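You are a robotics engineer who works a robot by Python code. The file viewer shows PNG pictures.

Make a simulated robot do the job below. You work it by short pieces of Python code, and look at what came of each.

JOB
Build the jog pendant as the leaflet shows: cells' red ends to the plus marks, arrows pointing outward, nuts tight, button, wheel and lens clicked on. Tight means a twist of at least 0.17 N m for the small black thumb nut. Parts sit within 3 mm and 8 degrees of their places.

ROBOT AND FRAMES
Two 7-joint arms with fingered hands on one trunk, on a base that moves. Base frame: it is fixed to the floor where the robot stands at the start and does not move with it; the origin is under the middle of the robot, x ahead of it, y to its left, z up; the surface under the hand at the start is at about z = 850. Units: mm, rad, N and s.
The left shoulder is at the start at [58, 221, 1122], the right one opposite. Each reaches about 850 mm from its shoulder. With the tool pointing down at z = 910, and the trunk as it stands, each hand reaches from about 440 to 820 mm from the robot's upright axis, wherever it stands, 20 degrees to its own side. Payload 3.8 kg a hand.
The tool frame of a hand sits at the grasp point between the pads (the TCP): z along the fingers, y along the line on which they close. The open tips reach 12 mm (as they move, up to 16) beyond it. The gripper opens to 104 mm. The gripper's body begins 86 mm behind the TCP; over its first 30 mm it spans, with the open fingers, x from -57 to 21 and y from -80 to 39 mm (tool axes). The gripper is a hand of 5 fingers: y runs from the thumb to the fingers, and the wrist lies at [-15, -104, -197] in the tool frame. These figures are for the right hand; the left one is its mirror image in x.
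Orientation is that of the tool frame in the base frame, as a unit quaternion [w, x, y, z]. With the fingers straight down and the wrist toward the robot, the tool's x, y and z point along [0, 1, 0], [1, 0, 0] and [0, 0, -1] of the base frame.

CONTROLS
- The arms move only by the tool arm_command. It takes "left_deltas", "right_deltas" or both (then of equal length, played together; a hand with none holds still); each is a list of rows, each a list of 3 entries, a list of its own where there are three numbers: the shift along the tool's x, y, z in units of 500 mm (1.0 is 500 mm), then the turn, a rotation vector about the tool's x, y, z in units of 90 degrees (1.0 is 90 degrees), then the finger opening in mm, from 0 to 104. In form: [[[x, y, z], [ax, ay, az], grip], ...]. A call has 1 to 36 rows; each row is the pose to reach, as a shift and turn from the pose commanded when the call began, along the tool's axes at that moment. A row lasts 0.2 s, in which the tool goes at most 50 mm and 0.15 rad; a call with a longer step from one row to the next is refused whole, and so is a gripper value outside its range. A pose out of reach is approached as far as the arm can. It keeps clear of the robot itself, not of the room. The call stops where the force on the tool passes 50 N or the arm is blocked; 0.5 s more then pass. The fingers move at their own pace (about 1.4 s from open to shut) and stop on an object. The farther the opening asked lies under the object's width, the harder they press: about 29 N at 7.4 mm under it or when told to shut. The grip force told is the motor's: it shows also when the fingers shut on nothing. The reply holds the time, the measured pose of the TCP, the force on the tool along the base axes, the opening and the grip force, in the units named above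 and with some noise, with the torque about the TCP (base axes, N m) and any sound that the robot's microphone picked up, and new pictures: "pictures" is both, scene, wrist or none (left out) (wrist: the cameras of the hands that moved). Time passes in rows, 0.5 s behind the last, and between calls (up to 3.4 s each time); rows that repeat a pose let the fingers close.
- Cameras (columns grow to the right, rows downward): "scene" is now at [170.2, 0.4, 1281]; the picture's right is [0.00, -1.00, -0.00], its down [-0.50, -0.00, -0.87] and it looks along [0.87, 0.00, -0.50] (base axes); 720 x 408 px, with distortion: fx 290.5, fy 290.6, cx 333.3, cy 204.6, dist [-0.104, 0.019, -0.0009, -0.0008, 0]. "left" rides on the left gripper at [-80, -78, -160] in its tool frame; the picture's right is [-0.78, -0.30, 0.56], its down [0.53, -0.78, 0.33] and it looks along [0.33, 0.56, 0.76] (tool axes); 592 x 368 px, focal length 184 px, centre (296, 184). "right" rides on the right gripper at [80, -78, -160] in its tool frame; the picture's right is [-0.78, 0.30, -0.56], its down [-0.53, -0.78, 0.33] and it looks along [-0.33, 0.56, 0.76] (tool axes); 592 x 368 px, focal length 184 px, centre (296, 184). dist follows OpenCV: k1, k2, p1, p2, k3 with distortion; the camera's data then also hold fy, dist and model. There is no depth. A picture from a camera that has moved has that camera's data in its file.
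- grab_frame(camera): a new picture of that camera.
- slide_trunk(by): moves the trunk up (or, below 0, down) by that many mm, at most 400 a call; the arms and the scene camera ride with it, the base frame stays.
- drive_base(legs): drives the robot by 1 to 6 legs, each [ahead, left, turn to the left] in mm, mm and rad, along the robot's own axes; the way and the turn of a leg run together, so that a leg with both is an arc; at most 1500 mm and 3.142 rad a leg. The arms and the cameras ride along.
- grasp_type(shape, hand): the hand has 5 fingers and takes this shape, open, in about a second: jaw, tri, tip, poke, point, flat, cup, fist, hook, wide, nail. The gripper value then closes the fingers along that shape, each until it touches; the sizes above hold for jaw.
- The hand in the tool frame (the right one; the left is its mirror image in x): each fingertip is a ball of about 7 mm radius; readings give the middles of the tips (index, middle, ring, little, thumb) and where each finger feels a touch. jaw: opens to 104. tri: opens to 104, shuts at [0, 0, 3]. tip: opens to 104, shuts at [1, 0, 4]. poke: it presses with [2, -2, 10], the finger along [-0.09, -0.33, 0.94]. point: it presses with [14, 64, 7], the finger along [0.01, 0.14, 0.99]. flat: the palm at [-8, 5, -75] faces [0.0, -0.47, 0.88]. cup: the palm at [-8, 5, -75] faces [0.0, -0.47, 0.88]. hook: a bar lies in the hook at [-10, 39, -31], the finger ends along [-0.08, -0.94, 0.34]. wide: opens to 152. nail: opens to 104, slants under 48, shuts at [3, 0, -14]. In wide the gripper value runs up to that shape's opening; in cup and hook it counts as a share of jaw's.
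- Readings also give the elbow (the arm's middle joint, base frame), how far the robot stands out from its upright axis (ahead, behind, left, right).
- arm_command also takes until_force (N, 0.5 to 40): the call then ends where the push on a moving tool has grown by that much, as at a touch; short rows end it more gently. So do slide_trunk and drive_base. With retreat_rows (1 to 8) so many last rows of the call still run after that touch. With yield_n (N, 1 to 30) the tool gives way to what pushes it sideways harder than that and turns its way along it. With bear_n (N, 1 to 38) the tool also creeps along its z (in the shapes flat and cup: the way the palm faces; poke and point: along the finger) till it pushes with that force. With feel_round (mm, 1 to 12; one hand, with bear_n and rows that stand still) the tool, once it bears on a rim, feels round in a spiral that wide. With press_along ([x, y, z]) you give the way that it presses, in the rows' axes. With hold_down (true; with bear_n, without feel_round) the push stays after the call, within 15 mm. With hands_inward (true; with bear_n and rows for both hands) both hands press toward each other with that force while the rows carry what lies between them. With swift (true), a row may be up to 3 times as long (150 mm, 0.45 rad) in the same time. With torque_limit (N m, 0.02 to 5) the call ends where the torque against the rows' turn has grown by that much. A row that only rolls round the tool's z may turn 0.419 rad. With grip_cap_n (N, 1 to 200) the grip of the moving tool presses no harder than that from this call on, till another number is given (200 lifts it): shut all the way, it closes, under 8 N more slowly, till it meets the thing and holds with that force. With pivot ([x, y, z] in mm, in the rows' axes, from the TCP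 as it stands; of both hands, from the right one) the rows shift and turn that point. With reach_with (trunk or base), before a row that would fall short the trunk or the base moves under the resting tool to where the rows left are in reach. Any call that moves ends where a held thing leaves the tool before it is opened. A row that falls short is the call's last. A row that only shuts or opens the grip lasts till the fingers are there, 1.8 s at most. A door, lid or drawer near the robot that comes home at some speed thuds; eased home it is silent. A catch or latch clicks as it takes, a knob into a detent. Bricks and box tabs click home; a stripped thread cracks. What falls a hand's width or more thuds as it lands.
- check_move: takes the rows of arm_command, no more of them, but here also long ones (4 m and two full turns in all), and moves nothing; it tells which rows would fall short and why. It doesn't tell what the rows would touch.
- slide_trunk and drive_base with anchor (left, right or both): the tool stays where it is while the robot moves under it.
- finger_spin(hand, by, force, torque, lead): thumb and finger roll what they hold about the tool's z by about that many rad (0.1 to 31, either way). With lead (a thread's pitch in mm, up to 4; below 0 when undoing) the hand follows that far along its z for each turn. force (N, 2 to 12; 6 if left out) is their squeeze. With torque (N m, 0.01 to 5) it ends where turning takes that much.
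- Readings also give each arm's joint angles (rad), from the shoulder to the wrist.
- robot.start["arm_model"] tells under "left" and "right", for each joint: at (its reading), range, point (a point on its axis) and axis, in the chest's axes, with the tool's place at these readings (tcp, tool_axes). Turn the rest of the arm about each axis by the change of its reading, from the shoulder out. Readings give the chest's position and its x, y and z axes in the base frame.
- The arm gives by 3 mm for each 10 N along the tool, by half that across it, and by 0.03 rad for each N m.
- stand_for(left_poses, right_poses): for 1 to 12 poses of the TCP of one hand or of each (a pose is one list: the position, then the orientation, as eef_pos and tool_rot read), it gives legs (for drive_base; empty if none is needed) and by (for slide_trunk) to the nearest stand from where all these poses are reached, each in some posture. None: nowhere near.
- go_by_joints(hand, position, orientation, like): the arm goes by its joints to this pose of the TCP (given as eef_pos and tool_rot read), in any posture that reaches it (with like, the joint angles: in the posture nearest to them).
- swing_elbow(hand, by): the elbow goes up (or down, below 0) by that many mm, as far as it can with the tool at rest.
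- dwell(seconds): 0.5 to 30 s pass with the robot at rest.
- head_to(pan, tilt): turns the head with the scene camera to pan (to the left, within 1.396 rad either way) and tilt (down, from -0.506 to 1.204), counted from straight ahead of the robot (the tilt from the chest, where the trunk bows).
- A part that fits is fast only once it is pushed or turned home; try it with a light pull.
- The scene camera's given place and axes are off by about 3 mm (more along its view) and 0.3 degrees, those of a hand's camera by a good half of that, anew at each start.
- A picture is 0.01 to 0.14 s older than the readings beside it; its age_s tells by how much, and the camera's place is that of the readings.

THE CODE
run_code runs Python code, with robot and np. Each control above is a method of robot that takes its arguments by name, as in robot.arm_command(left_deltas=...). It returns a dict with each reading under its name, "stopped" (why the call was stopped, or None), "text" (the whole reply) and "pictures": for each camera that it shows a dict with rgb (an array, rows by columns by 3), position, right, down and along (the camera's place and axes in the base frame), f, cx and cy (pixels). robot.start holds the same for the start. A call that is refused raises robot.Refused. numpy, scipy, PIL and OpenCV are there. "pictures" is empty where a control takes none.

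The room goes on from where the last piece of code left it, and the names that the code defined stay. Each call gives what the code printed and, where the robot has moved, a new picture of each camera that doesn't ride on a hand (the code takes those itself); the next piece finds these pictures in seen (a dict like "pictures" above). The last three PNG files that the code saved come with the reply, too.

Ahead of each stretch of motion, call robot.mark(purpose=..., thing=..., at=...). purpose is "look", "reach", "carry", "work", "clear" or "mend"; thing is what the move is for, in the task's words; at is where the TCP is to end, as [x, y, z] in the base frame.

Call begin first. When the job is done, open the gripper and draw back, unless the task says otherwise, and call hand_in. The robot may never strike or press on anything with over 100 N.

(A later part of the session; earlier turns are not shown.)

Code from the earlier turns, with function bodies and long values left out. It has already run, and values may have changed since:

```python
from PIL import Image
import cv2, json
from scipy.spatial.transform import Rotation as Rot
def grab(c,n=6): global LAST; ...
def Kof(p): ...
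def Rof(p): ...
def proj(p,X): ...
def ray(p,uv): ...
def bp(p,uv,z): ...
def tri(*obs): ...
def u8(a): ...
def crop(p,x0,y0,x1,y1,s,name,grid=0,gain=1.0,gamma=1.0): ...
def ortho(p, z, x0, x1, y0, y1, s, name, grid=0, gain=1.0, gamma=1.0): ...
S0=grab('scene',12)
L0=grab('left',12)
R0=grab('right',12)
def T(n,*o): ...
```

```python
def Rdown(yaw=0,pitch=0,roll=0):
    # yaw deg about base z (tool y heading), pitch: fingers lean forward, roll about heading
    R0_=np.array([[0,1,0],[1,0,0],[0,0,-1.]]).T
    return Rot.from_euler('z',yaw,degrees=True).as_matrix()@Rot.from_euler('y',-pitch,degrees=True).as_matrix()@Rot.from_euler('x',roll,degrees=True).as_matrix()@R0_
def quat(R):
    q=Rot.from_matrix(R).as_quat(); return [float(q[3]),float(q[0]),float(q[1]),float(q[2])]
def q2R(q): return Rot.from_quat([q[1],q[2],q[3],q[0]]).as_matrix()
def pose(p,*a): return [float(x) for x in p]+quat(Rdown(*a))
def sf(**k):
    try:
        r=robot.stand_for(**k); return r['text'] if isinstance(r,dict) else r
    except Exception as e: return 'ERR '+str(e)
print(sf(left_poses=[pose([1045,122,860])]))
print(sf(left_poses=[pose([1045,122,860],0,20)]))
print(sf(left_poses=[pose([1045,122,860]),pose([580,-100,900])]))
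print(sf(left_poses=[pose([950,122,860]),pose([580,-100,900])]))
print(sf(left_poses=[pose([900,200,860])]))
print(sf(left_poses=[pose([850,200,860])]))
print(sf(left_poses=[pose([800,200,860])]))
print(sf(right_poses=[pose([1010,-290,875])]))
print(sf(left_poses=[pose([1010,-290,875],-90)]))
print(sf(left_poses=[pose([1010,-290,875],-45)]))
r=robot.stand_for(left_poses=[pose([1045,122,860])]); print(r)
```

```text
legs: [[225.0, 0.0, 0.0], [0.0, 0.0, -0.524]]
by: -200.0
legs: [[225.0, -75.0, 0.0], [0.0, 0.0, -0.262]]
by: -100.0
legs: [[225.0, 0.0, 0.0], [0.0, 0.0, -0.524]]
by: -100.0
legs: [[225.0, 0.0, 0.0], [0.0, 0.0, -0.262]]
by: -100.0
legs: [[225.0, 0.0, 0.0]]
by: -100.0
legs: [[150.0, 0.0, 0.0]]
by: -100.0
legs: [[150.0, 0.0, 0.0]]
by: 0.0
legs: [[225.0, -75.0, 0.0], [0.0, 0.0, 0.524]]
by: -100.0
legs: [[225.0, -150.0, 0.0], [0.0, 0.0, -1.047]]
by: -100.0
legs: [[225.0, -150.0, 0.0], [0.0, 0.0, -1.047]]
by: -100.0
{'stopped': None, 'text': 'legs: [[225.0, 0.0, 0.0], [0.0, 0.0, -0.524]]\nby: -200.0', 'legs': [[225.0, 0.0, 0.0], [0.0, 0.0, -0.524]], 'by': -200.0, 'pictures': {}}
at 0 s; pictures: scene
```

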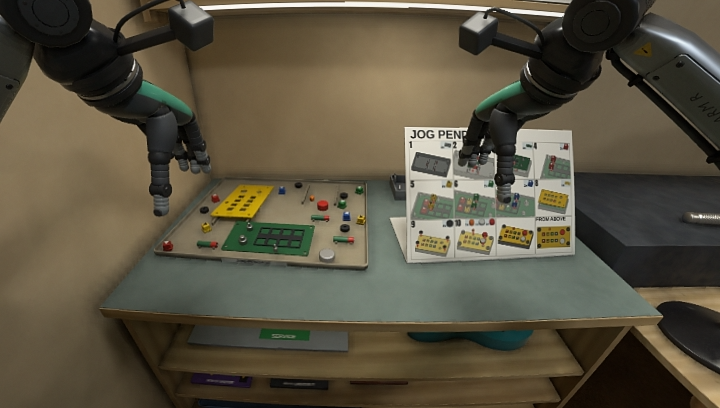

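```python
from scipy.optimize import least_squares
AM=robot.start['arm_model']
def rotax(a,t):
    a=a/np.linalg.norm(a); K=np.array([[0,-a[2],a[1]],[a[2],0,-a[0]],[-a[1],a[0],0]])
    return np.eye(3)+np.sin(t)*K+(1-np.cos(t))*K@K
MM={h:dict(at=np.array(AM[h]['at']),rng=np.array(AM[h]['range']),pt=np.array(AM[h]['point']),ax=np.array(AM[h]['axis']),tcp=np.array(AM[h]['tcp']),R=np.array(AM[h]['tool_axes']).T) for h in ('left','right')}
def fk(h,q,chest):
    m=MM[h]; cp,cR=chest
    R=cR.copy(); t=cp.copy(); pts=[];axs=[]
    for i in range(7):
        pts.append(R@m['pt'][i]+t); axs.append(R@m['ax'][i])
        Ri=rotax(m['ax'][i],q[i]-m['at'][i]); ti=m['pt'][i]-Ri@m['pt'][i]
        t=R@ti+t; R=R@Ri
    return R@m['tcp']+t, R@m['R'], np.array(pts), np.array(axs)
def chest_of(r): return np.array(r['chest position'],float), np.array(r['chest axes'],float).T
def ik(h,p,R,chest,q0,w=0.02,iters=150):
    m=MM[h]; q=np.clip(np.array(q0,float),m['rng'][:,0],m['rng'][:,1]); p=np.array(p,float)
    for it in range(iters):
        pp,RR,pts,axs=fk(h,q,chest)
        e=np.r_[(p-pp)/300,Rot.from_matrix(R@RR.T).as_rotvec()]
        if np.linalg.norm(e)<3e-4: break
        J=np.vstack([np.cross(axs,pp-pts).T/300,axs.T])
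        free=np.ones(7,bool)
        for k in range(3):
            Jf=J*free; dq=Jf.T@np.linalg.solve(Jf@Jf.T+1e-3*np.eye(6),e)
            bad=((q<=m['rng'][:,0]+1e-6)&(dq<0))|((q>=m['rng'][:,1]-1e-6)&(dq>0))
            if not (bad&free).any(): break
            free&=~bad
        s=np.abs(dq).max()
        if s>0.2: dq*=0.2/s
        q=np.clip(q+dq,m['rng'][:,0],m['rng'][:,1])
    pp,RR,pts,axs=fk(h,q,chest)
    return q,np.linalg.norm(p-pp),np.degrees(np.linalg.norm(Rot.from_matrix(R@RR.T).as_rotvec())),pts
st=robot.start; C0=chest_of(st)
for h in ('left','right'):
    p,R,pts,_=fk(h,st[h+'_joint angles'],C0); print(h,p,st[h+'_eef_pos'],pts[3],st[h+'_elbow'],pts[5],pts[6])
def row(p0,R0_,p,R,g):
    return [list(map(float,R0_.T@(np.array(p,float)-p0)/500)),list(map(float,Rot.from_matrix(R0_.T@R).as_rotvec()/(np.pi/2))),float(g)]
def chk(h,p,R,r=None):
    r=r or st
    p0=np.array(r[h+'_eef_pos']);R0_=q2R(r[h+'_tool_rot'])
    return robot.check_move(**{h+'_deltas':[row(p0,R0_,p,R,50)]})
for x,pit in ((740,0),(770,0),(800,0),(830,0),(830,15),(860,20),(880,30)):
    print(x,pit,chk('left',[x,200,870],Rdown(0,pit))['text'].replace('\n',' | '))
    q,e,a,pts=ik('left',[x,200,870],Rdown(0,pit),C0,st['left_joint angles']); print('   mine',q,round(e,1),round(a,1),pts[3])
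```

```text
left [ 499.99  189.9  1124.18] [499.2, 190.3, 1123.8] [ 286.12  402.26 1081.79] [285.0, 404.6, 1083.0] [ 395.75  204.79 1321.51] [ 428.77  204.84 1277.57]
right [ 534.03 -208.37 1121.3 ] [532.8, -208.2, 1122.1] [ 264.37 -431.39 1124.36] [263.1, -432.3, 1124.4] [ 430.03 -223.46 1318.68] [ 463.03 -223.43 1274.72]
740 0 every row is in reach | left fingertips at the last pose, as now bent (base frame): [[798.0, 194.0, 868.0], [799.0, 211.0, 867.0], [800.0, 228.0, 871.0], [797.0, 243.0, 890.0], [681.0, 200.0, 869.0]]
   mine [ 1.32  0.38 -0.85  0.95  0.69 -1.15  0.39] 0.1 0.0 [ 322.31  308.44 1026.46]
770 0 every row is in reach | left fingertips at the last pose, as now bent (base frame): [[828.0, 194.0, 868.0], [829.0, 211.0, 867.0], [830.0, 228.0, 871.0], [827.0, 243.0, 890.0], [711.0, 200.0, 869.0]]
   mine [ 1.44  0.24 -0.85  0.62  0.71 -1.04  0.27] 0.0 0.0 [ 340.73  268.09 1054.43]
800 0 left hand would fall short: row 1 (row 1: the arm is stretched; short by 19.0 mm and 0.0 rad; the last pose is in reach with the trunk moved by -50.0 mm; with reach_with the robot looks for a place from which the rows are in reach) | left fingertips at the last pose, as now bent (base frame): [[858.0, 194.0, 868.0], [859.0, 211.0, 867.0], [860.0, 228.0, 871.0], [857.0, 243.0, 890.0], [741.0, 200.0, 869.0]]
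   mine [ 1.63  0.02 -0.99  0.07  0.94 -0.84  0.05] 17.0 0.8 [ 351.41  200.24 1104.75]
830 0 left hand would fall short: row 1 (row 1: the arm is stretched; short by 56.0 mm and 0.0 rad; the last pose is in reach with the trunk moved by -150.0 mm; with reach_with the robot looks for a place from which the rows are in reach) | left fingertips at the last pose, as now bent (base frame): [[888.0, 194.0, 868.0], [889.0, 211.0, 867.0], [890.0, 228.0, 871.0], [887.0, 243.0, 890.0], [771.0, 200.0, 869.0]]
   mine [ 1.62  0.   -1.02  0.05  0.94 -0.81  0.06] 46.7 2.1 [ 350.88  195.83 1101.8 ]
830 15 every row is in reach | left fingertips at the last pose, as now bent (base frame): [[887.0, 194.0, 883.0], [888.0, 211.0, 882.0], [888.0, 228.0, 886.0], [880.0, 243.0, 904.0], [773.0, 200.0, 853.0]]
   mine [ 1.53  0.06 -0.81  0.19  0.7  -0.58  0.14] 2.0 0.2 [ 349.61  217.93 1080.29]
860 20 left hand would fall short: row 1 (row 1: the arm is stretched; short by 25.0 mm and 0.017 rad; the last pose is in reach with the trunk moved by -150.0 mm; with reach_with the robot looks for a place from which the rows are in reach) | left fingertips at the last pose, as now bent (base frame): [[915.0, 194.0, 888.0], [917.0, 211.0, 887.0], [916.0, 228.0, 891.0], [907.0, 243.0, 908.0], [805.0, 200.0, 849.0]]
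   mine [ 1.58  0.11 -1.72  0.22  1.44 -0.39  0.3 ] 24.4 0.3 [ 347.9   222.6  1069.75]
880 30 left hand would fall short: row 1 (row 1: the arm is stretched; short by 28.0 mm and 0.035 rad; the last pose is in reach with the trunk moved by -150.0 mm; with reach_with the robot looks for a place from which the rows are in reach) | left fingertips at the last pose, as now bent (base frame): [[932.0, 194.0, 897.0], [933.0, 211.0, 897.0], [932.0, 228.0, 901.0], [920.0, 243.0, 916.0], [830.0, 200.0, 839.0]]
   mine [ 1.61  0.08 -2.35  0.22  1.66 -0.13  0.7 ] 22.9 0.6 [ 346.44  223.   1062.28]
at 0 s; pictures: scene
```

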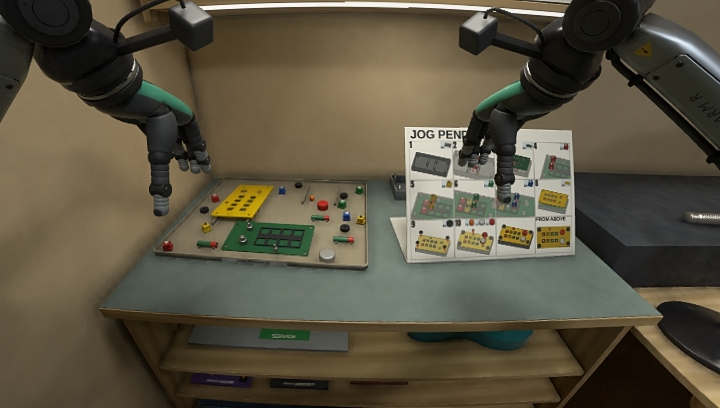

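```python
crop(L0,340,240,592,368,5,'a.png',grid=20,gain=1.8)
crop(R0,0,170,400,368,3.4,'b.png',grid=20,gain=1.8)
T('clip FR',(L0,(556,291)),(R0,(131,331)))
T('clip FL',(L0,(448,321)),(R0,(20,303)))
T('shelf under L corner',(L0,(63,59)),(S0,(146,22)))
print(bp(L0,(360,262),0),bp(R0,(45,181),0))
for uv in [(380,258),(420,240),(500,205),(585,172)]: print(bp(L0,uv,0),bp(L0,uv,100))
for x in (150,225,300):
  print(x, sf(left_poses=[pose([800+x,221,860])]))
print(sf(left_poses=[pose([1200,0,860])]))
print(sf(left_poses=[pose([1100,0,860])]))
print(sf(left_poses=[pose([1010,-215,880],0,0,25)]))
print(sf(left_poses=[pose([1010,-215,880],0,0,-25)]))
print(Rdown(0,0,25)@np.array([15,-104,-197]),Rdown(0,0,-25)@np.array([15,-104,-197]))
```

```text
clip FR [ 218.3 -176.8  184.3] [[1.05, 0.82], [0.45, -0.9]]
clip FL [204.3 181.3 118. ] [[0.55, 0.71], [0.76, -0.92]]
shelf under L corner [ 927.1  441.9 1341.2] [[0.75, 0.83], [0.19, -0.57]]
[563.39 450.31   0.  ] [591.09 490.46   0.  ]
[539.71 327.19   0.  ] [530.53 310.3  100.  ]
[543.38  82.18   0.  ] [533.91  84.36 100.  ]
[ 545.34 -312.74    0.  ] [ 535.72 -279.8   100.  ]
[ 532.27 -622.86    0.  ] [ 523.66 -565.78  100.  ]
150 legs: [[225.0, 0.0, 0.0], [0.0, 0.0, -0.262]]
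by: -100.0
225 legs: [[225.0, 75.0, 0.0], [0.0, 0.0, -0.524]]
by: -100.0
300 legs: [[225.0, 150.0, 0.0], [0.0, 0.0, -1.047]]
by: -100.0
legs: None
by: None
legs: [[225.0, 0.0, 0.0], [0.0, 0.0, -1.047]]
by: -100.0
legs: [[225.0, -300.0, 0.0], [0.0, 0.0, -0.524]]
by: -100.0
legs: [[225.0, -150.0, 0.0], [0.0, 0.0, -0.524]]
by: -100.0
[-104.    -69.66  184.88] [-104.     96.85  172.2 ]
at 0 s; pictures: scene, a.png, b.png
```

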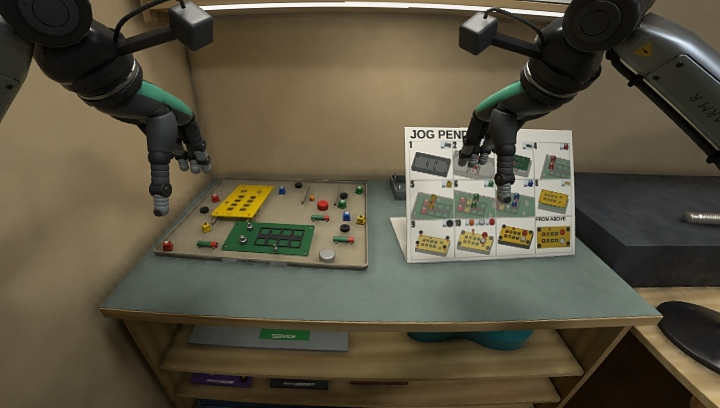

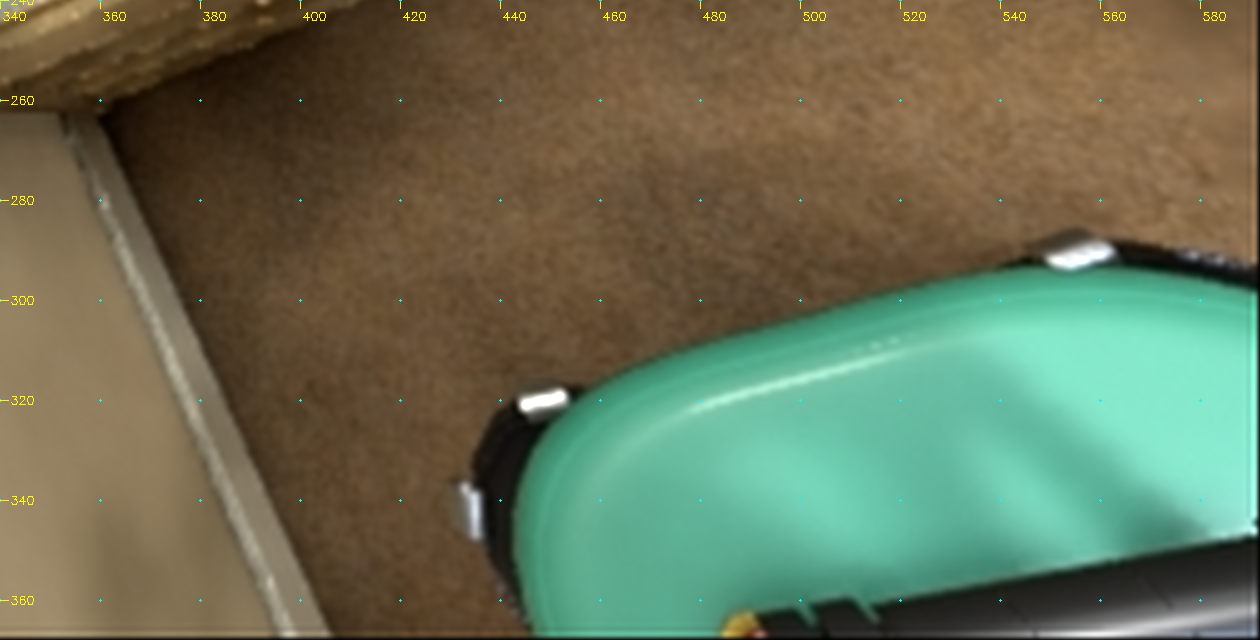

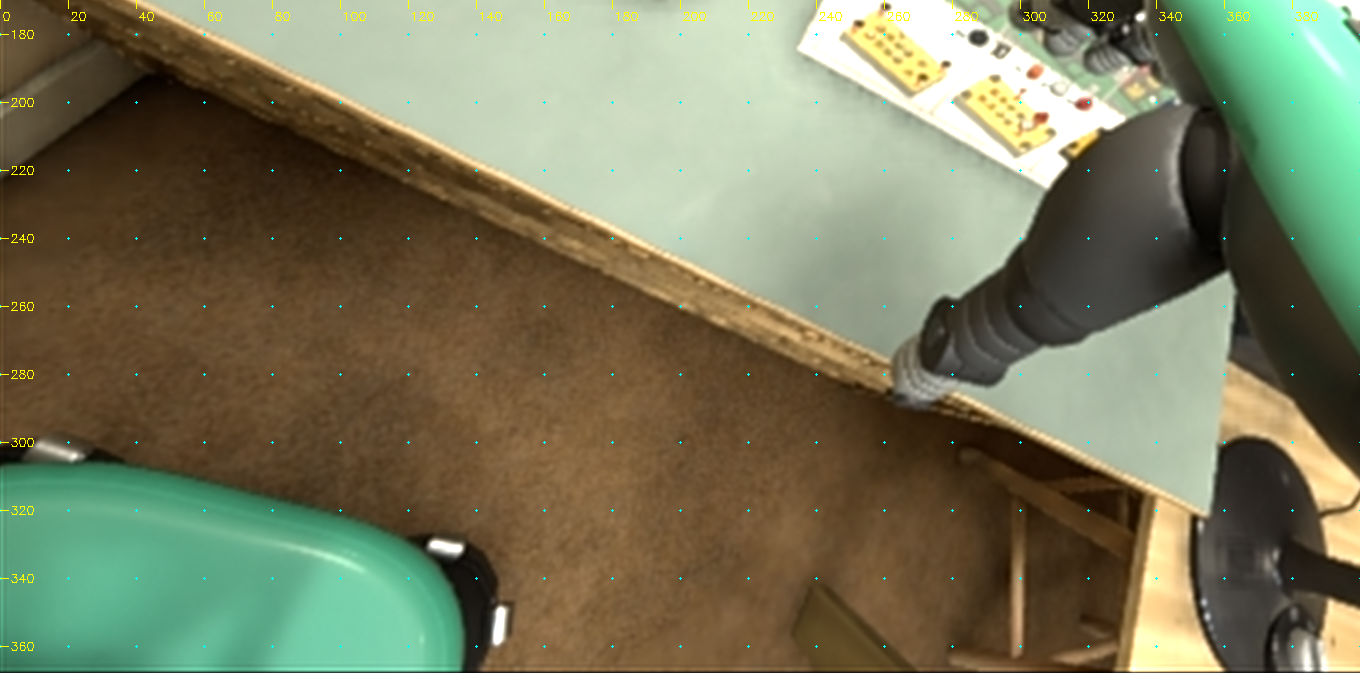

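```python
def Rz(d): return Rot.from_euler('z',d,degrees=True).as_matrix()
def to_rel(stand,p,R):
    x,y,hd=stand; M=Rz(-hd)
    return M@(np.array(p,float)-np.array([x,y,0])), M@R
def chkpath(h,stand,poses,r=None):
    r=r or st
    p0=np.array(r[h+'_eef_pos']);R0_=q2R(r[h+'_tool_rot'])
    rows=[row(p0,R0_,*to_rel(stand,p,R),30) for p,R in poses]
    try: t=robot.check_move(**{h+'_deltas':rows})['text'].split('\n')[0]
    except Exception as e: t='ERR '+str(e)
    return t[:230]
for stand in [(225,-80,-30),(225,-80,-15),(215,-100,-45)]:
  for spot in [(570,-300),(570,-400)]:
    print('==',stand,spot)
    via=([800,0,980],Rdown(-20))
    for yaws in ([-30,0],[-30,20],[-60,-120,-180],[-60,-120,-200]):
        path=[via]+[([640,spot[1]+100,960],Rdown(yaws[0]))]+[([spot[0],spot[1],930],Rdown(y)) for y in yaws[1:]]+[([spot[0],spot[1],890],Rdown(yaws[-1]))]
        print(yaws[-1],chkpath('left',stand,path))
```

```text
== (225, -80, -30) (570, -300)
0 every row is in reach
20 every row is in reach
-180 every row is in reach
-200 every row is in reach
== (225, -80, -30) (570, -400)
0 every row is in reach
20 every row is in reach
-180 every row is in reach
-200 every row is in reach
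== (225, -80, -15) (570, -300)
0 every row is in reach
20 every row is in reach
-180 every row is in reach
-200 left hand would fall short: row 4, 5 (row 4: joint 2, 7 at its end (1 is at the shoulder); short by 2.0 mm and 1.414 rad; another posture of the arm reaches the last pose; with reach_with the robot looks for a place from which the
== (225, -80, -15) (570, -400)
0 every row is in reach
20 left hand would fall short: row 3, 4 (row 3: joint 2 at its end (1 is at the shoulder); short by 11.0 mm and 0.07 rad; no clear posture reaches the last pose from here; it does with the base -71.0 mm ahead and -71.0 to the left; i
-180 left hand would fall short: row 4, 5 (row 4: the arm would meet the other arm; short by 0.0 mm and 0.628 rad; no clear posture reaches the last pose from here; it does with the base 100.0 mm ahead and 0.0 to the left; it does with
-200 left hand would fall short: row 4, 5 (row 4: joint 2 at its end (1 is at the shoulder); short by 1.0 mm and 2.583 rad; no clear posture reaches the last pose from here; it does with the base 71.0 mm ahead and -71.0 to the left; it
== (215, -100, -45) (570, -300)
0 left hand would fall short: row 2, 3, 4 (row 2: joint 4 at its end (1 is at the shoulder); short by 169.0 mm and 0.122 rad; another posture of the arm reaches the last pose; with reach_with the robot looks for a place from which t
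20 left hand would fall short: row 2, 3, 4 (row 2: joint 4 at its end (1 is at the shoulder); short by 169.0 mm and 0.122 rad; another posture of the arm reaches the last pose; with reach_with the robot looks for a place from which t
-180 left hand would fall short: row 2, 3 (row 2: joint 4 at its end (1 is at the shoulder); short by 140.0 mm and 0.384 rad; another posture of the arm reaches the last pose; with reach_with the robot looks for a place from which the 
-200 left hand would fall short: row 2, 3 (row 2: joint 4 at its end (1 is at the shoulder); short by 140.0 mm and 0.384 rad; another posture of the arm reaches the last pose; with reach_with the robot looks for a place from which the 
== (215, -100, -45) (570, -400)
0 every row is in reach
20 every row is in reach
-180 every row is in reach
-200 every row is in reach
at 0 s; pictures: scene
```

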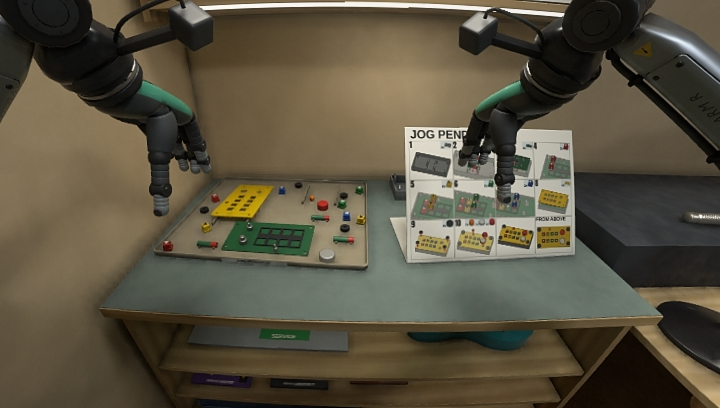

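```python
a=ortho(R0,0,-400,900,-1400,600,0.35,None,grid=200,gain=1.8)
b=ortho(L0,0,-400,900,-1400,600,0.35,None,grid=200,gain=1.8)
Image.fromarray(np.hstack([a,b])).save('a.png')
T('lamp base tip',(S0,(658,308)),(R0,(362,298)))
print(bp(R0,(338,315),700),bp(R0,(330,367),700),bp(R0,(240,343),0),bp(R0,(283,304),0))
stand=(220,-80,-30)
for nm,p,R in [('case',[1010,-215,880],Rdown(0,0,-25)),('case2',[980,-215,880],Rdown(0,0,-25)),('nut',[1045,122,858],Rdown(0)),('gk',[1010,-78,865],Rdown(0)),('gk',[1010,-78,865],Rdown(-45)),('bk',[1005,170,865],Rdown(10)),('rk',[950,370,865],Rdown(30)),('rk',[715,410,865],Rdown(45)),('rk',[715,410,865],Rdown(-45)),('yel',[940,280,865],Rdown(85)),('yel',[940,280,865],Rdown(-95)),('yk',[830,-70,865],Rdown(0)),('cell',[745,-22,865],Rdown(0)),('wheel',[680,15,865],Rdown(-20))]:
    print(nm,chkpath('left',stand,[([800,0,980],Rdown(-20)),(np.array(p)+[0,0,60],R),(p,R)]))
```

```text
lamp base tip [ 578.3 -779.7  757.4] [[-1.73, 0.37], [0.89, 0.6]]
[ 502.06 -725.9   700.  ] [ 359.62 -724.2   700.  ] [ 236.9  -720.21    0.  ] [ 489.28 -921.8     0.  ]
case every row is in reach
case2 every row is in reach
nut every row is in reach
gk every row is in reach
gk every row is in reach
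bk every row is in reach
rk every row is in reach
rk every row is in reach
rk every row is in reach
yel every row is in reach
yel left hand would fall short: row 2, 3 (row 2: the arm is stretched; short by 30.0 mm and 0.122 rad; no clear posture reaches the last pose from here; it does with the base 71.0 mm ahead and 71.0 to the left; it does with the tool t
yk every row is in reach
cell every row is in reach
wheel left hand would fall short: row 2, 3 (row 2: joint 4 at its end (1 is at the shoulder); short by 47.0 mm and 0.0 rad; the last pose is in reach with the trunk moved by 100.0 mm; with reach_with the robot looks for a place from whi
at 0 s; pictures: scene, a.png
```

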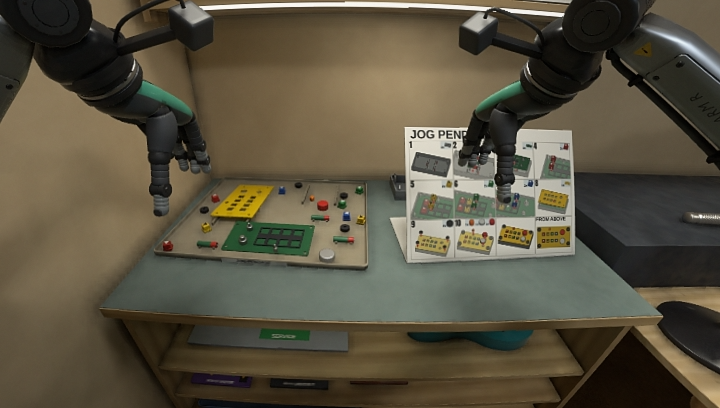

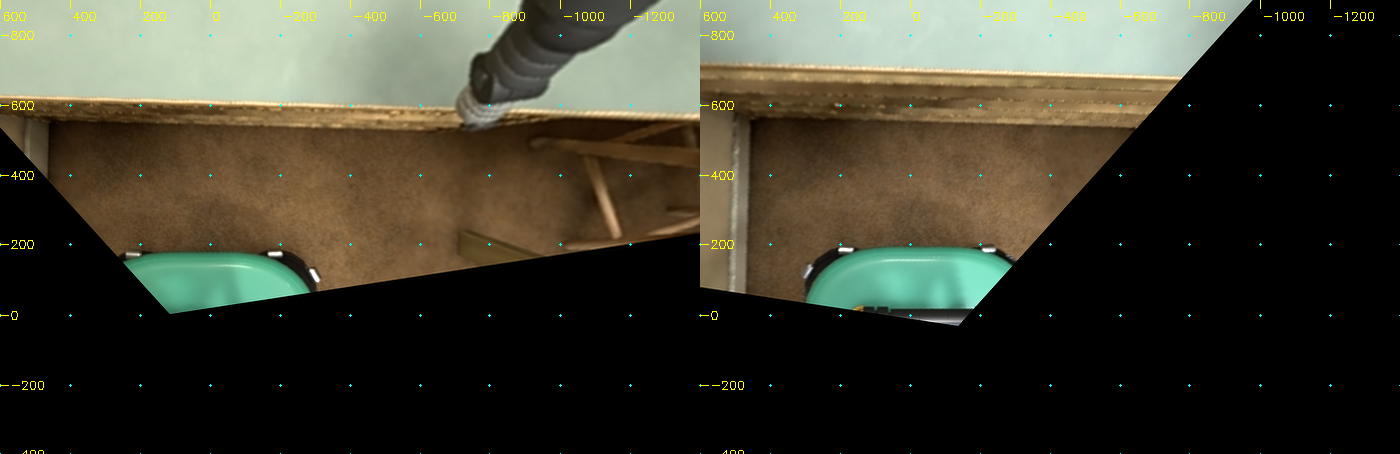

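```python
robot.mark(purpose='look',thing='room for the right elbow before the turn',at=[533,-208,1122])
r=robot.head_to(pan=-1.15,tilt=0.35)
print(r['text'])
S1=grab('scene',3)
```

```text
time_s: 1.8
left_eef_pos: [499.1, 190.3, 1123.8]
left_tool_rot: [0.0, 0.707, 0.707, 0.0]
left_force: [0.0, -0.4, -1.0]
left_ft_torque: [0.0, 0.03, -0.02]
left_grip_width: 103.9
left_grip_force: 0.0
left_shape: jaw
left_fingertips: [[-5.9, 58.8, 2.9], [11.3, 58.2, 4.2], [28.4, 60.2, 0.3], [43.3, 57.9, -19.4], [0.0, -58.8, 2.8]]
left_joint angles: [1.457, 0.726, -0.586, 1.977, 1.026, -2.011, 0.791]
left_elbow: [285.0, 404.6, 1083.0]
right_eef_pos: [532.8, -208.2, 1122.1]
right_tool_rot: [-0.001, 0.707, 0.708, 0.001]
right_force: [0.2, 0.9, 0.2]
right_ft_torque: [0.02, 0.0, 0.0]
right_grip_width: 103.8
right_grip_force: 0.0
right_shape: jaw
right_fingertips: [[6.1, 57.9, 3.1], [-10.8, 58.5, 2.9], [-28.4, 58.7, -0.6], [-42.9, 57.3, -19.0], [0.9, -59.1, 1.7]]
right_joint angles: [1.658, 0.876, -0.874, 1.857, -1.972, 1.777, -2.363]
right_elbow: [263.1, -432.3, 1124.4]
trunk travel left (down, up): [-203.0, 254.0]
robot x, y, heading: [-0.8, 3.2, -0.003]
stands out: [610.0, 316.0, 482.0, 510.0]
chest position: [20.0, -0.5, 1128.8]
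chest axes: [[0.9857, 0.0, -0.1688], [0.0, 1.0, 0.0], [0.1688, 0.0, 0.9857]]
head pan, tilt: [-1.15, 0.351]
at 2 s; pictures: scene
```

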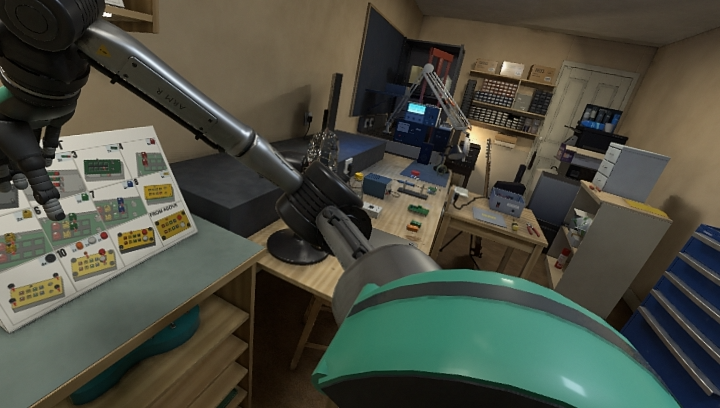

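```python
def brief(r,hs=('left','right')):
    s=f"t={r['time_s']} stop={r['stopped']}"
    for h in hs:
        R=q2R(r[h+'_tool_rot']); yaw=np.degrees(np.arctan2(-R[0,0],R[1,0])); tilt=np.degrees(np.arccos(np.clip(-R[2,2],-1,1)))
        s+=f"\n {h}: p={r[h+'_eef_pos']} yaw={yaw:.1f} tilt={tilt:.1f} F={r[h+'_force']} T={r[h+'_ft_torque']} w={r[h+'_grip_width']} gf={r[h+'_grip_force']} elbow={r[h+'_elbow']} q={r[h+'_joint angles']}"
    known=set(robot.start.keys())
    ex=[l for l in r['text'].split('\n') if l.split(':')[0] not in known]
    if ex: s+='\n EXTRA: '+' | '.join(ex)
    print(s)
robot.mark(purpose='reach',thing='case behind the leaflet',at=[657,-165,1124])
r=robot.drive_base(legs=[[148,-44,-0.524]])
brief(r); print(r['robot x, y, heading'],r['chest position'],r['chest axes'])
r=robot.head_to(pan=0.1,tilt=0.55); cur=r
S2=grab('scene',12);L2=grab('left',12);R2=grab('right',12)
crop(S2,0,0,720,408,2,'a.png',gain=1.1)
crop(L2,0,0,592,368,2.3,'b.png',gain=1.1)
crop(R2,0,0,592,368,2.3,'c.png',gain=1.1)
```

```text
t=4.1 stop=None
 left: p=[655.5, -175.3, 1123.0] yaw=-30.8 tilt=0.2 F=[1.3, 0.3, 0.0] T=[0.01, 0.03, -0.01] w=103.9 gf=0.0 elbow=[582.3, 120.5, 1082.0] q=[1.457, 0.726, -0.586, 1.977, 1.026, -2.011, 0.791]
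 right: p=[481.4, -533.9, 1120.6] yaw=-30.8 tilt=0.2 F=[-0.6, 0.2, -0.8] T=[0.02, -0.01, 0.0] w=103.8 gf=0.1 elbow=[133.1, -585.5, 1124.1] q=[1.658, 0.878, -0.874, 1.857, -1.972, 1.775, -2.363]
[127.7, -84.0, -0.535] [146.8, -91.5, 1129.4] [[0.846, -0.5054, -0.1695], [0.5129, 0.8584, 0.0003], [0.1454, -0.0872, 0.9855]]
at 6 s; pictures: scene, a.png, b.png, c.png
```

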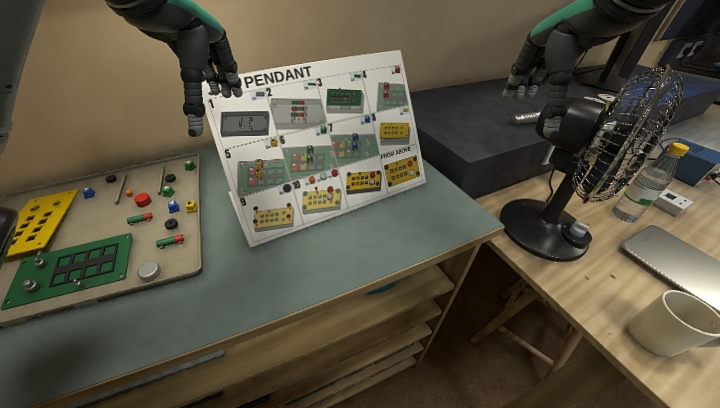

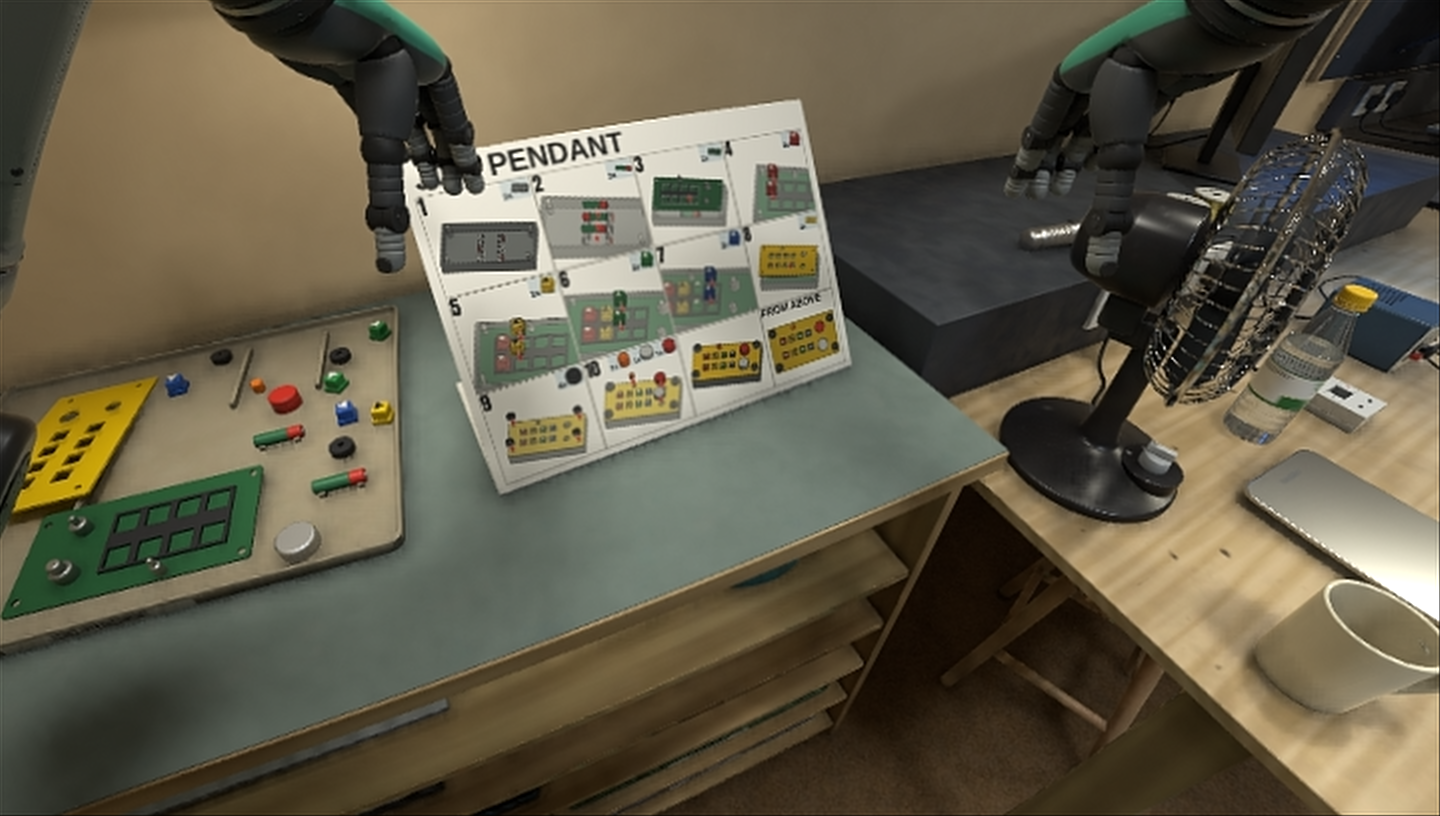

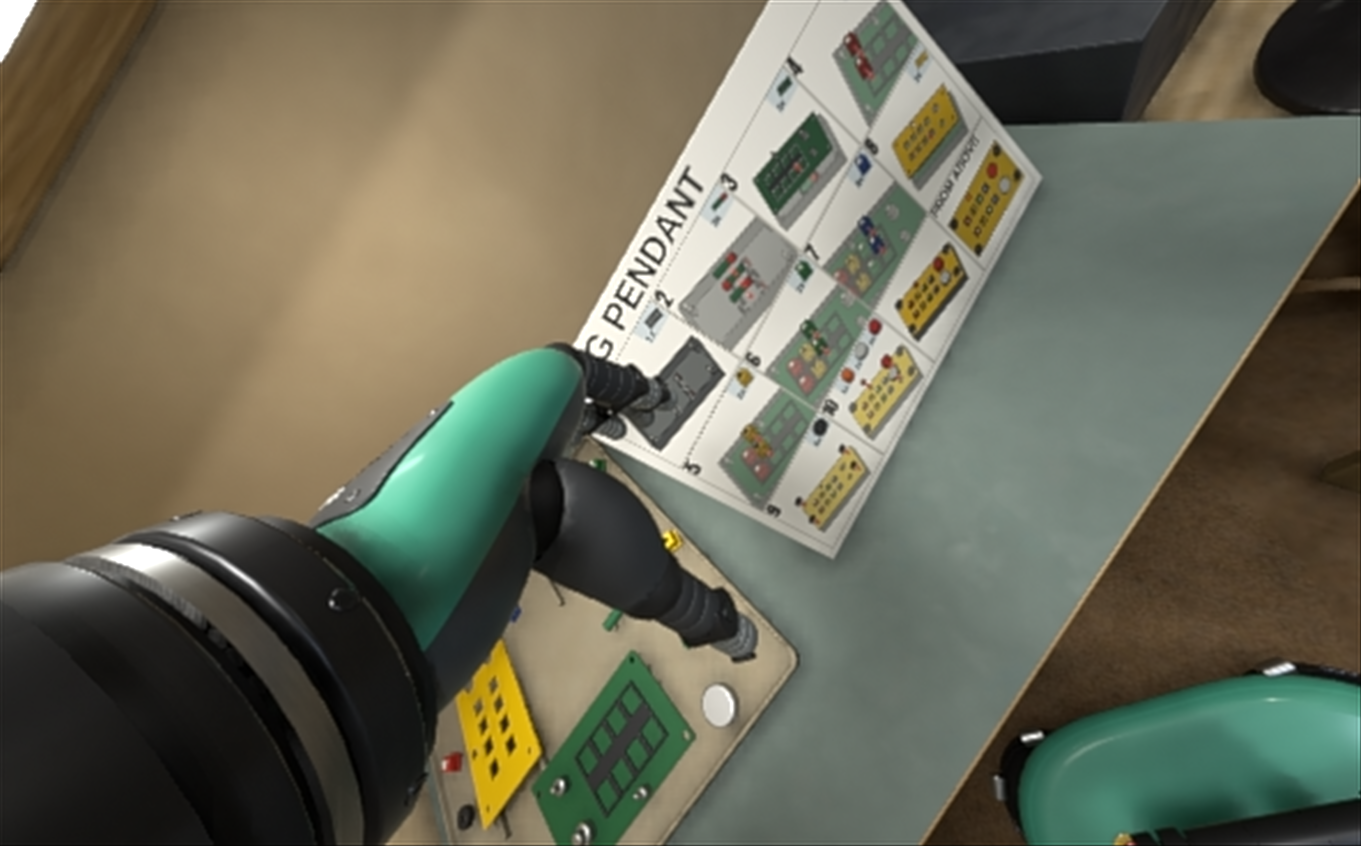

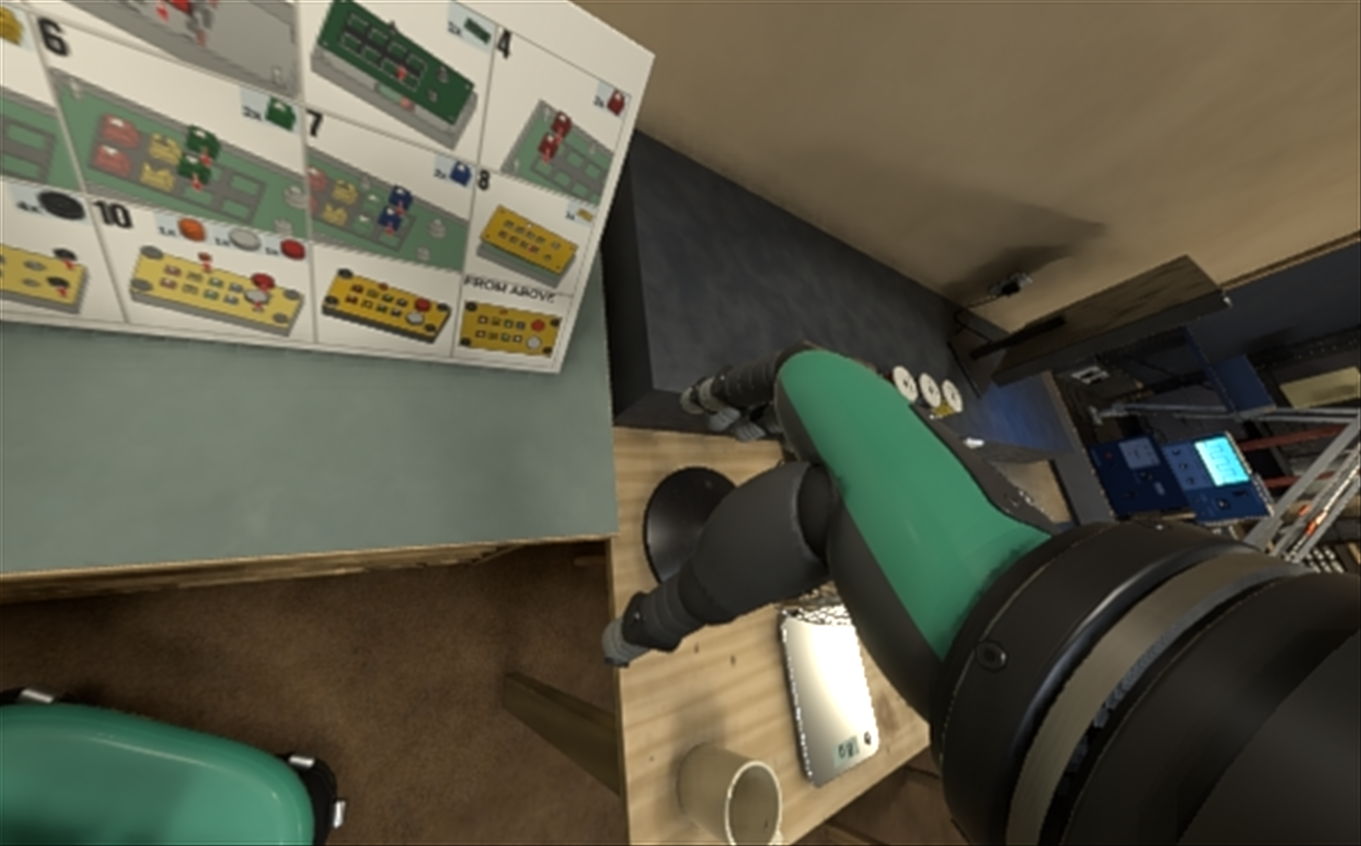

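```python
def rect(p,quad,W,H):
    K,D=Kof(p)
    und=cv2.undistortPointsIter(np.array(quad,float).reshape(-1,1,2),K,D,None,None,(3,50,1e-9)).reshape(-1,2)
    Hm=cv2.getPerspectiveTransform(np.float32([[0,0],[W,0],[W,H],[0,H]]),np.float32(und))
    u,v=np.meshgrid(np.arange(W),np.arange(H)); g=np.stack([u,v,np.ones_like(u)],-1)@Hm.T
    X=p['position']+100*(g/g[...,2:3])@Rof(p); uv=proj(p,X)
    return cv2.remap(p['rgb'].astype(np.float32),uv[...,0].astype(np.float32),uv[...,1].astype(np.float32),cv2.INTER_LANCZOS4)
TL=np.array([818,-158,1111.5]);TR=np.array([824,-574.4,1114]);BL=np.array([664.3,-163.5,850.4]);BR=BL+TR-TL
a=rect(S2,[proj(S2,X) for X in (TL,TR,BR,BL)],1500,1090)
Image.fromarray(u8(a*1.1)).save('a.png')
b=rect(R2,[proj(R2,X) for X in (TL,TR,BR,BL)],1500,1090)
Image.fromarray(u8(b*1.15)).save('b.png')
```

```text
at 6 s; pictures: a.png, b.png
```

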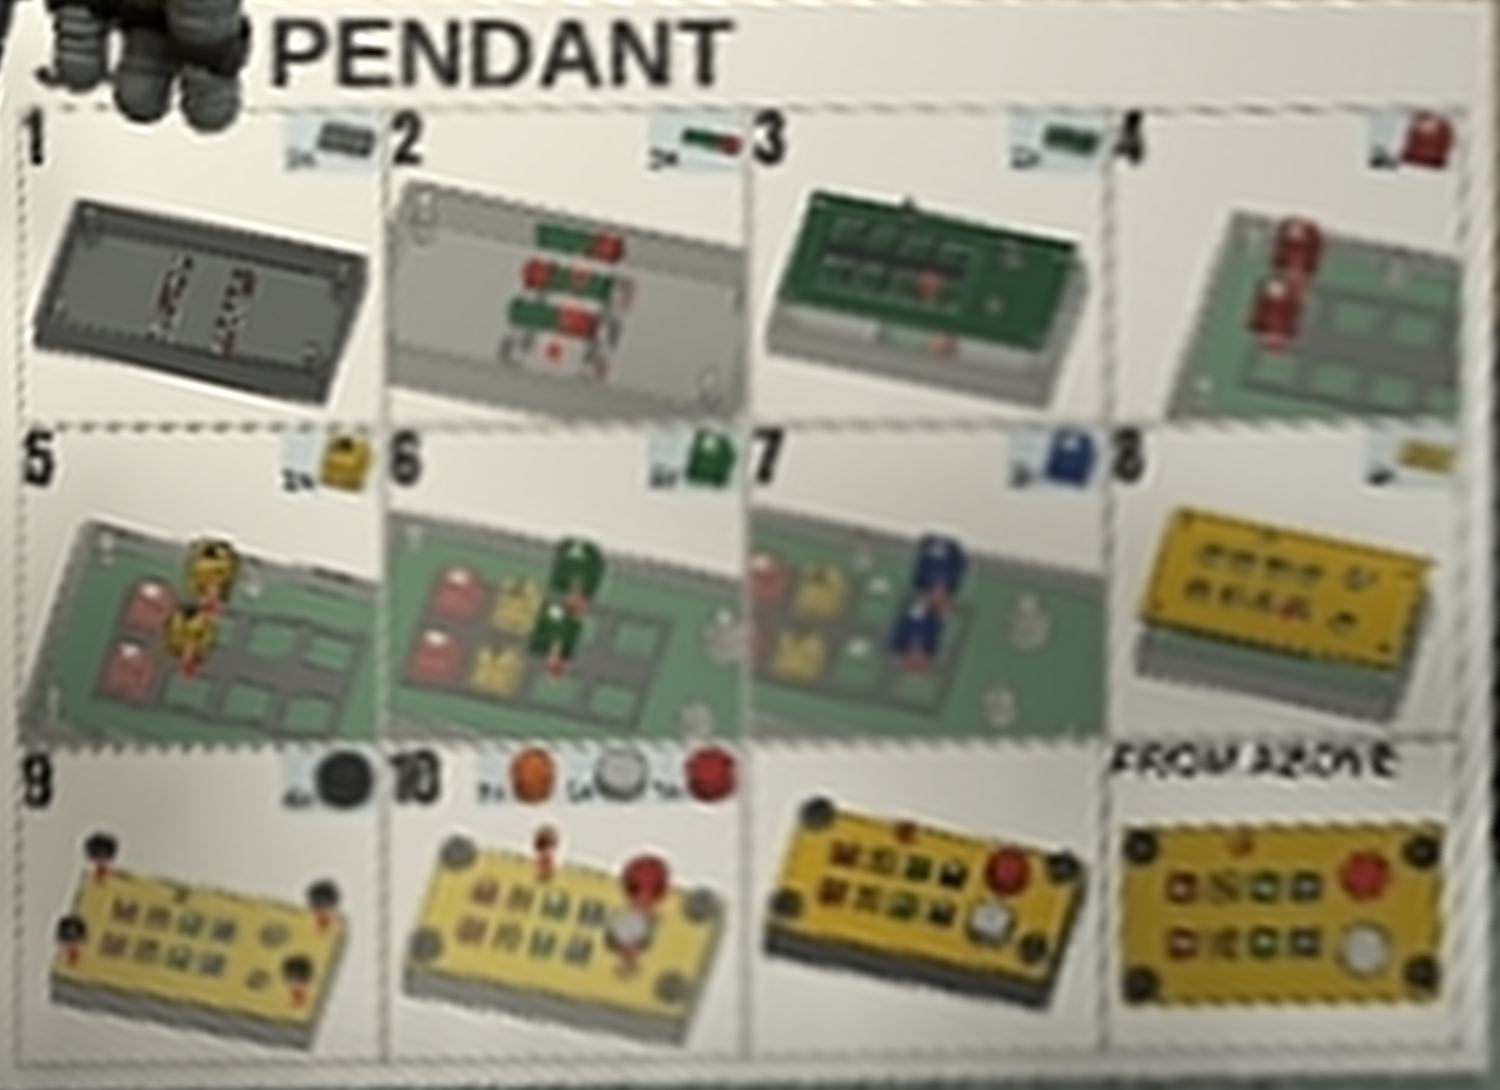

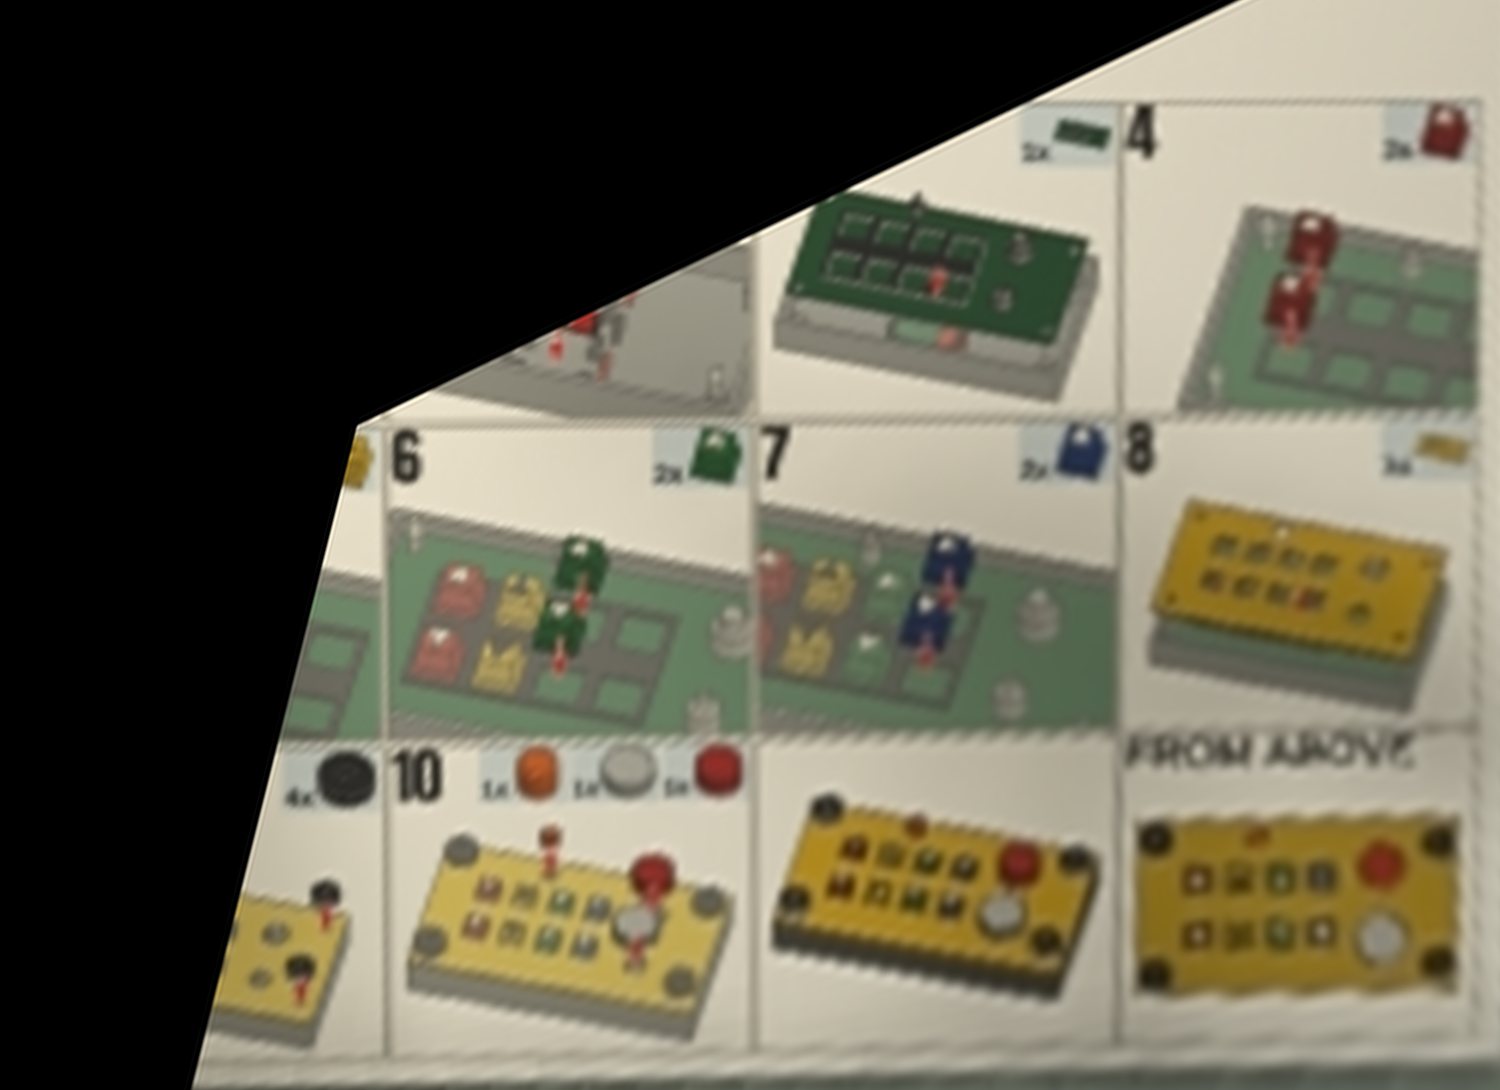

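```python
from scipy.spatial.transform import Slerp
def P_(h,r=None): r=r or cur; return np.array(r[h+'_eef_pos'],float)
def R_(h,r=None): r=r or cur; return q2R(r[h+'_tool_rot'])
def ypr(R):
    R0_=np.array([[0,1,0],[1,0,0],[0,0,-1.]]).T
    e=Rot.from_matrix(R@R0_.T).as_euler('ZYX',degrees=True); return np.array([e[0],-e[1],e[2]])
GR={'left':104.,'right':104.}   # commanded opening
YAW={'left':-30.,'right':-30.}  # unwrapped yaw
def state(h):
    a=ypr(R_(h)); a[0]+=360*np.round((YAW[h]-a[0])/360)
    return np.r_[P_(h),a,GR[h]]
def W(p,yaw,g=None,pitch=0,roll=0,b=40): return dict(v=np.r_[np.array(p,float),yaw,pitch,roll,np.nan if g is None else g],b=b)
def plan(h,wps,v=42,w=7.6,ramp=2.0,vend=None):
    V=[state(h)]; B=[0]
    for x in wps:
        q=x['v'].copy()
        if np.isnan(q[6]): q[6]=V[-1][6]
        V.append(q); B.append(x['b'])
    def L(a,b): return max(np.linalg.norm(a[:3]-b[:3]),np.linalg.norm(a[3:6]-b[3:6])*v/w,1e-6)
    pts=[V[0]]
    for i in range(1,len(V)-1):
        l0=L(V[i-1],V[i]); l1=L(V[i],V[i+1])
        a=V[i]+(V[i-1]-V[i])*min(B[i]/l0,0.5); c=V[i]+(V[i+1]-V[i])*min(B[i]/l1,0.5)
        for t in np.linspace(0,1,15): pts.append((1-t)**2*a+2*t*(1-t)*V[i]+t*t*c)
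    pts.append(V[-1]); pts=np.array(pts)
    s=np.r_[0,np.cumsum([L(pts[i],pts[i+1]) for i in range(len(pts)-1)])]/v
    n=max(2,int(np.ceil(s[-1]+ramp)))
    rr=min(ramp,n/2)
    tt=np.linspace(0,n,n*50+1); vel=np.minimum(1,np.minimum(tt,n-tt)/rr); cs=np.cumsum(vel); cs=cs/cs[-1]*s[-1]
    ss=cs[50::50]
    return np.array([[np.interp(x,s,pts[:,k]) for k in range(7)] for x in ss])
def torows(h,traj):
    p0=P_(h);R0_=R_(h)
    return [row(p0,R0_,t[:3],Rdown(*t[3:6]),np.clip(t[6],0,152)) for t in traj]
def check(h,traj):
    idx=np.unique(np.round(np.linspace(0,len(traj)-1,min(36,len(traj)))).astype(int))
    return robot.check_move(**{h+'_deltas':torows(h,traj[idx])})['text'].split('\n')[0]
def run(h,traj,show=True,**k):
    global cur
    n=len(traj); parts=np.array_split(np.arange(n),int(np.ceil(n/36)))
    for idx in parts:
        r=robot.arm_command(**{h+'_deltas':torows(h,traj[idx])},**k); cur=r
        GR[h]=float(traj[idx[-1],6]); YAW[h]=float(traj[idx[-1],3])
        if r['stopped']: break
    if show: brief(r,(h,))
    return r
def go(h,wps,v=42,w=7.6,ramp=2.0,show=True,**k):
    tr=plan(h,wps,v,w,ramp); c=check(h,tr)
    if 'every row is in reach' not in c: raise RuntimeError(c)
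    return run(h,tr,show=show,**k)
wps=[W([690,-50,1080],-30,b=80),W([830,-10,1000],-30)]
tr=plan('left',wps); print(tr[:,:4].round(0)); print(check('left',tr))
```

```text
[[ 658. -164. 1120.  -31.]
 [ 666. -135. 1110.  -31.]
 [ 678.  -98. 1096.  -30.]
 [ 698.  -66. 1079.  -30.]
 [ 726.  -43. 1060.  -30.]
 [ 760.  -30. 1040.  -30.]
 [ 795.  -20. 1020.  -30.]
 [ 821.  -12. 1005.  -30.]
 [ 830.  -10. 1000.  -30.]]
every row is in reach
at 6 s; pictures: scene
```

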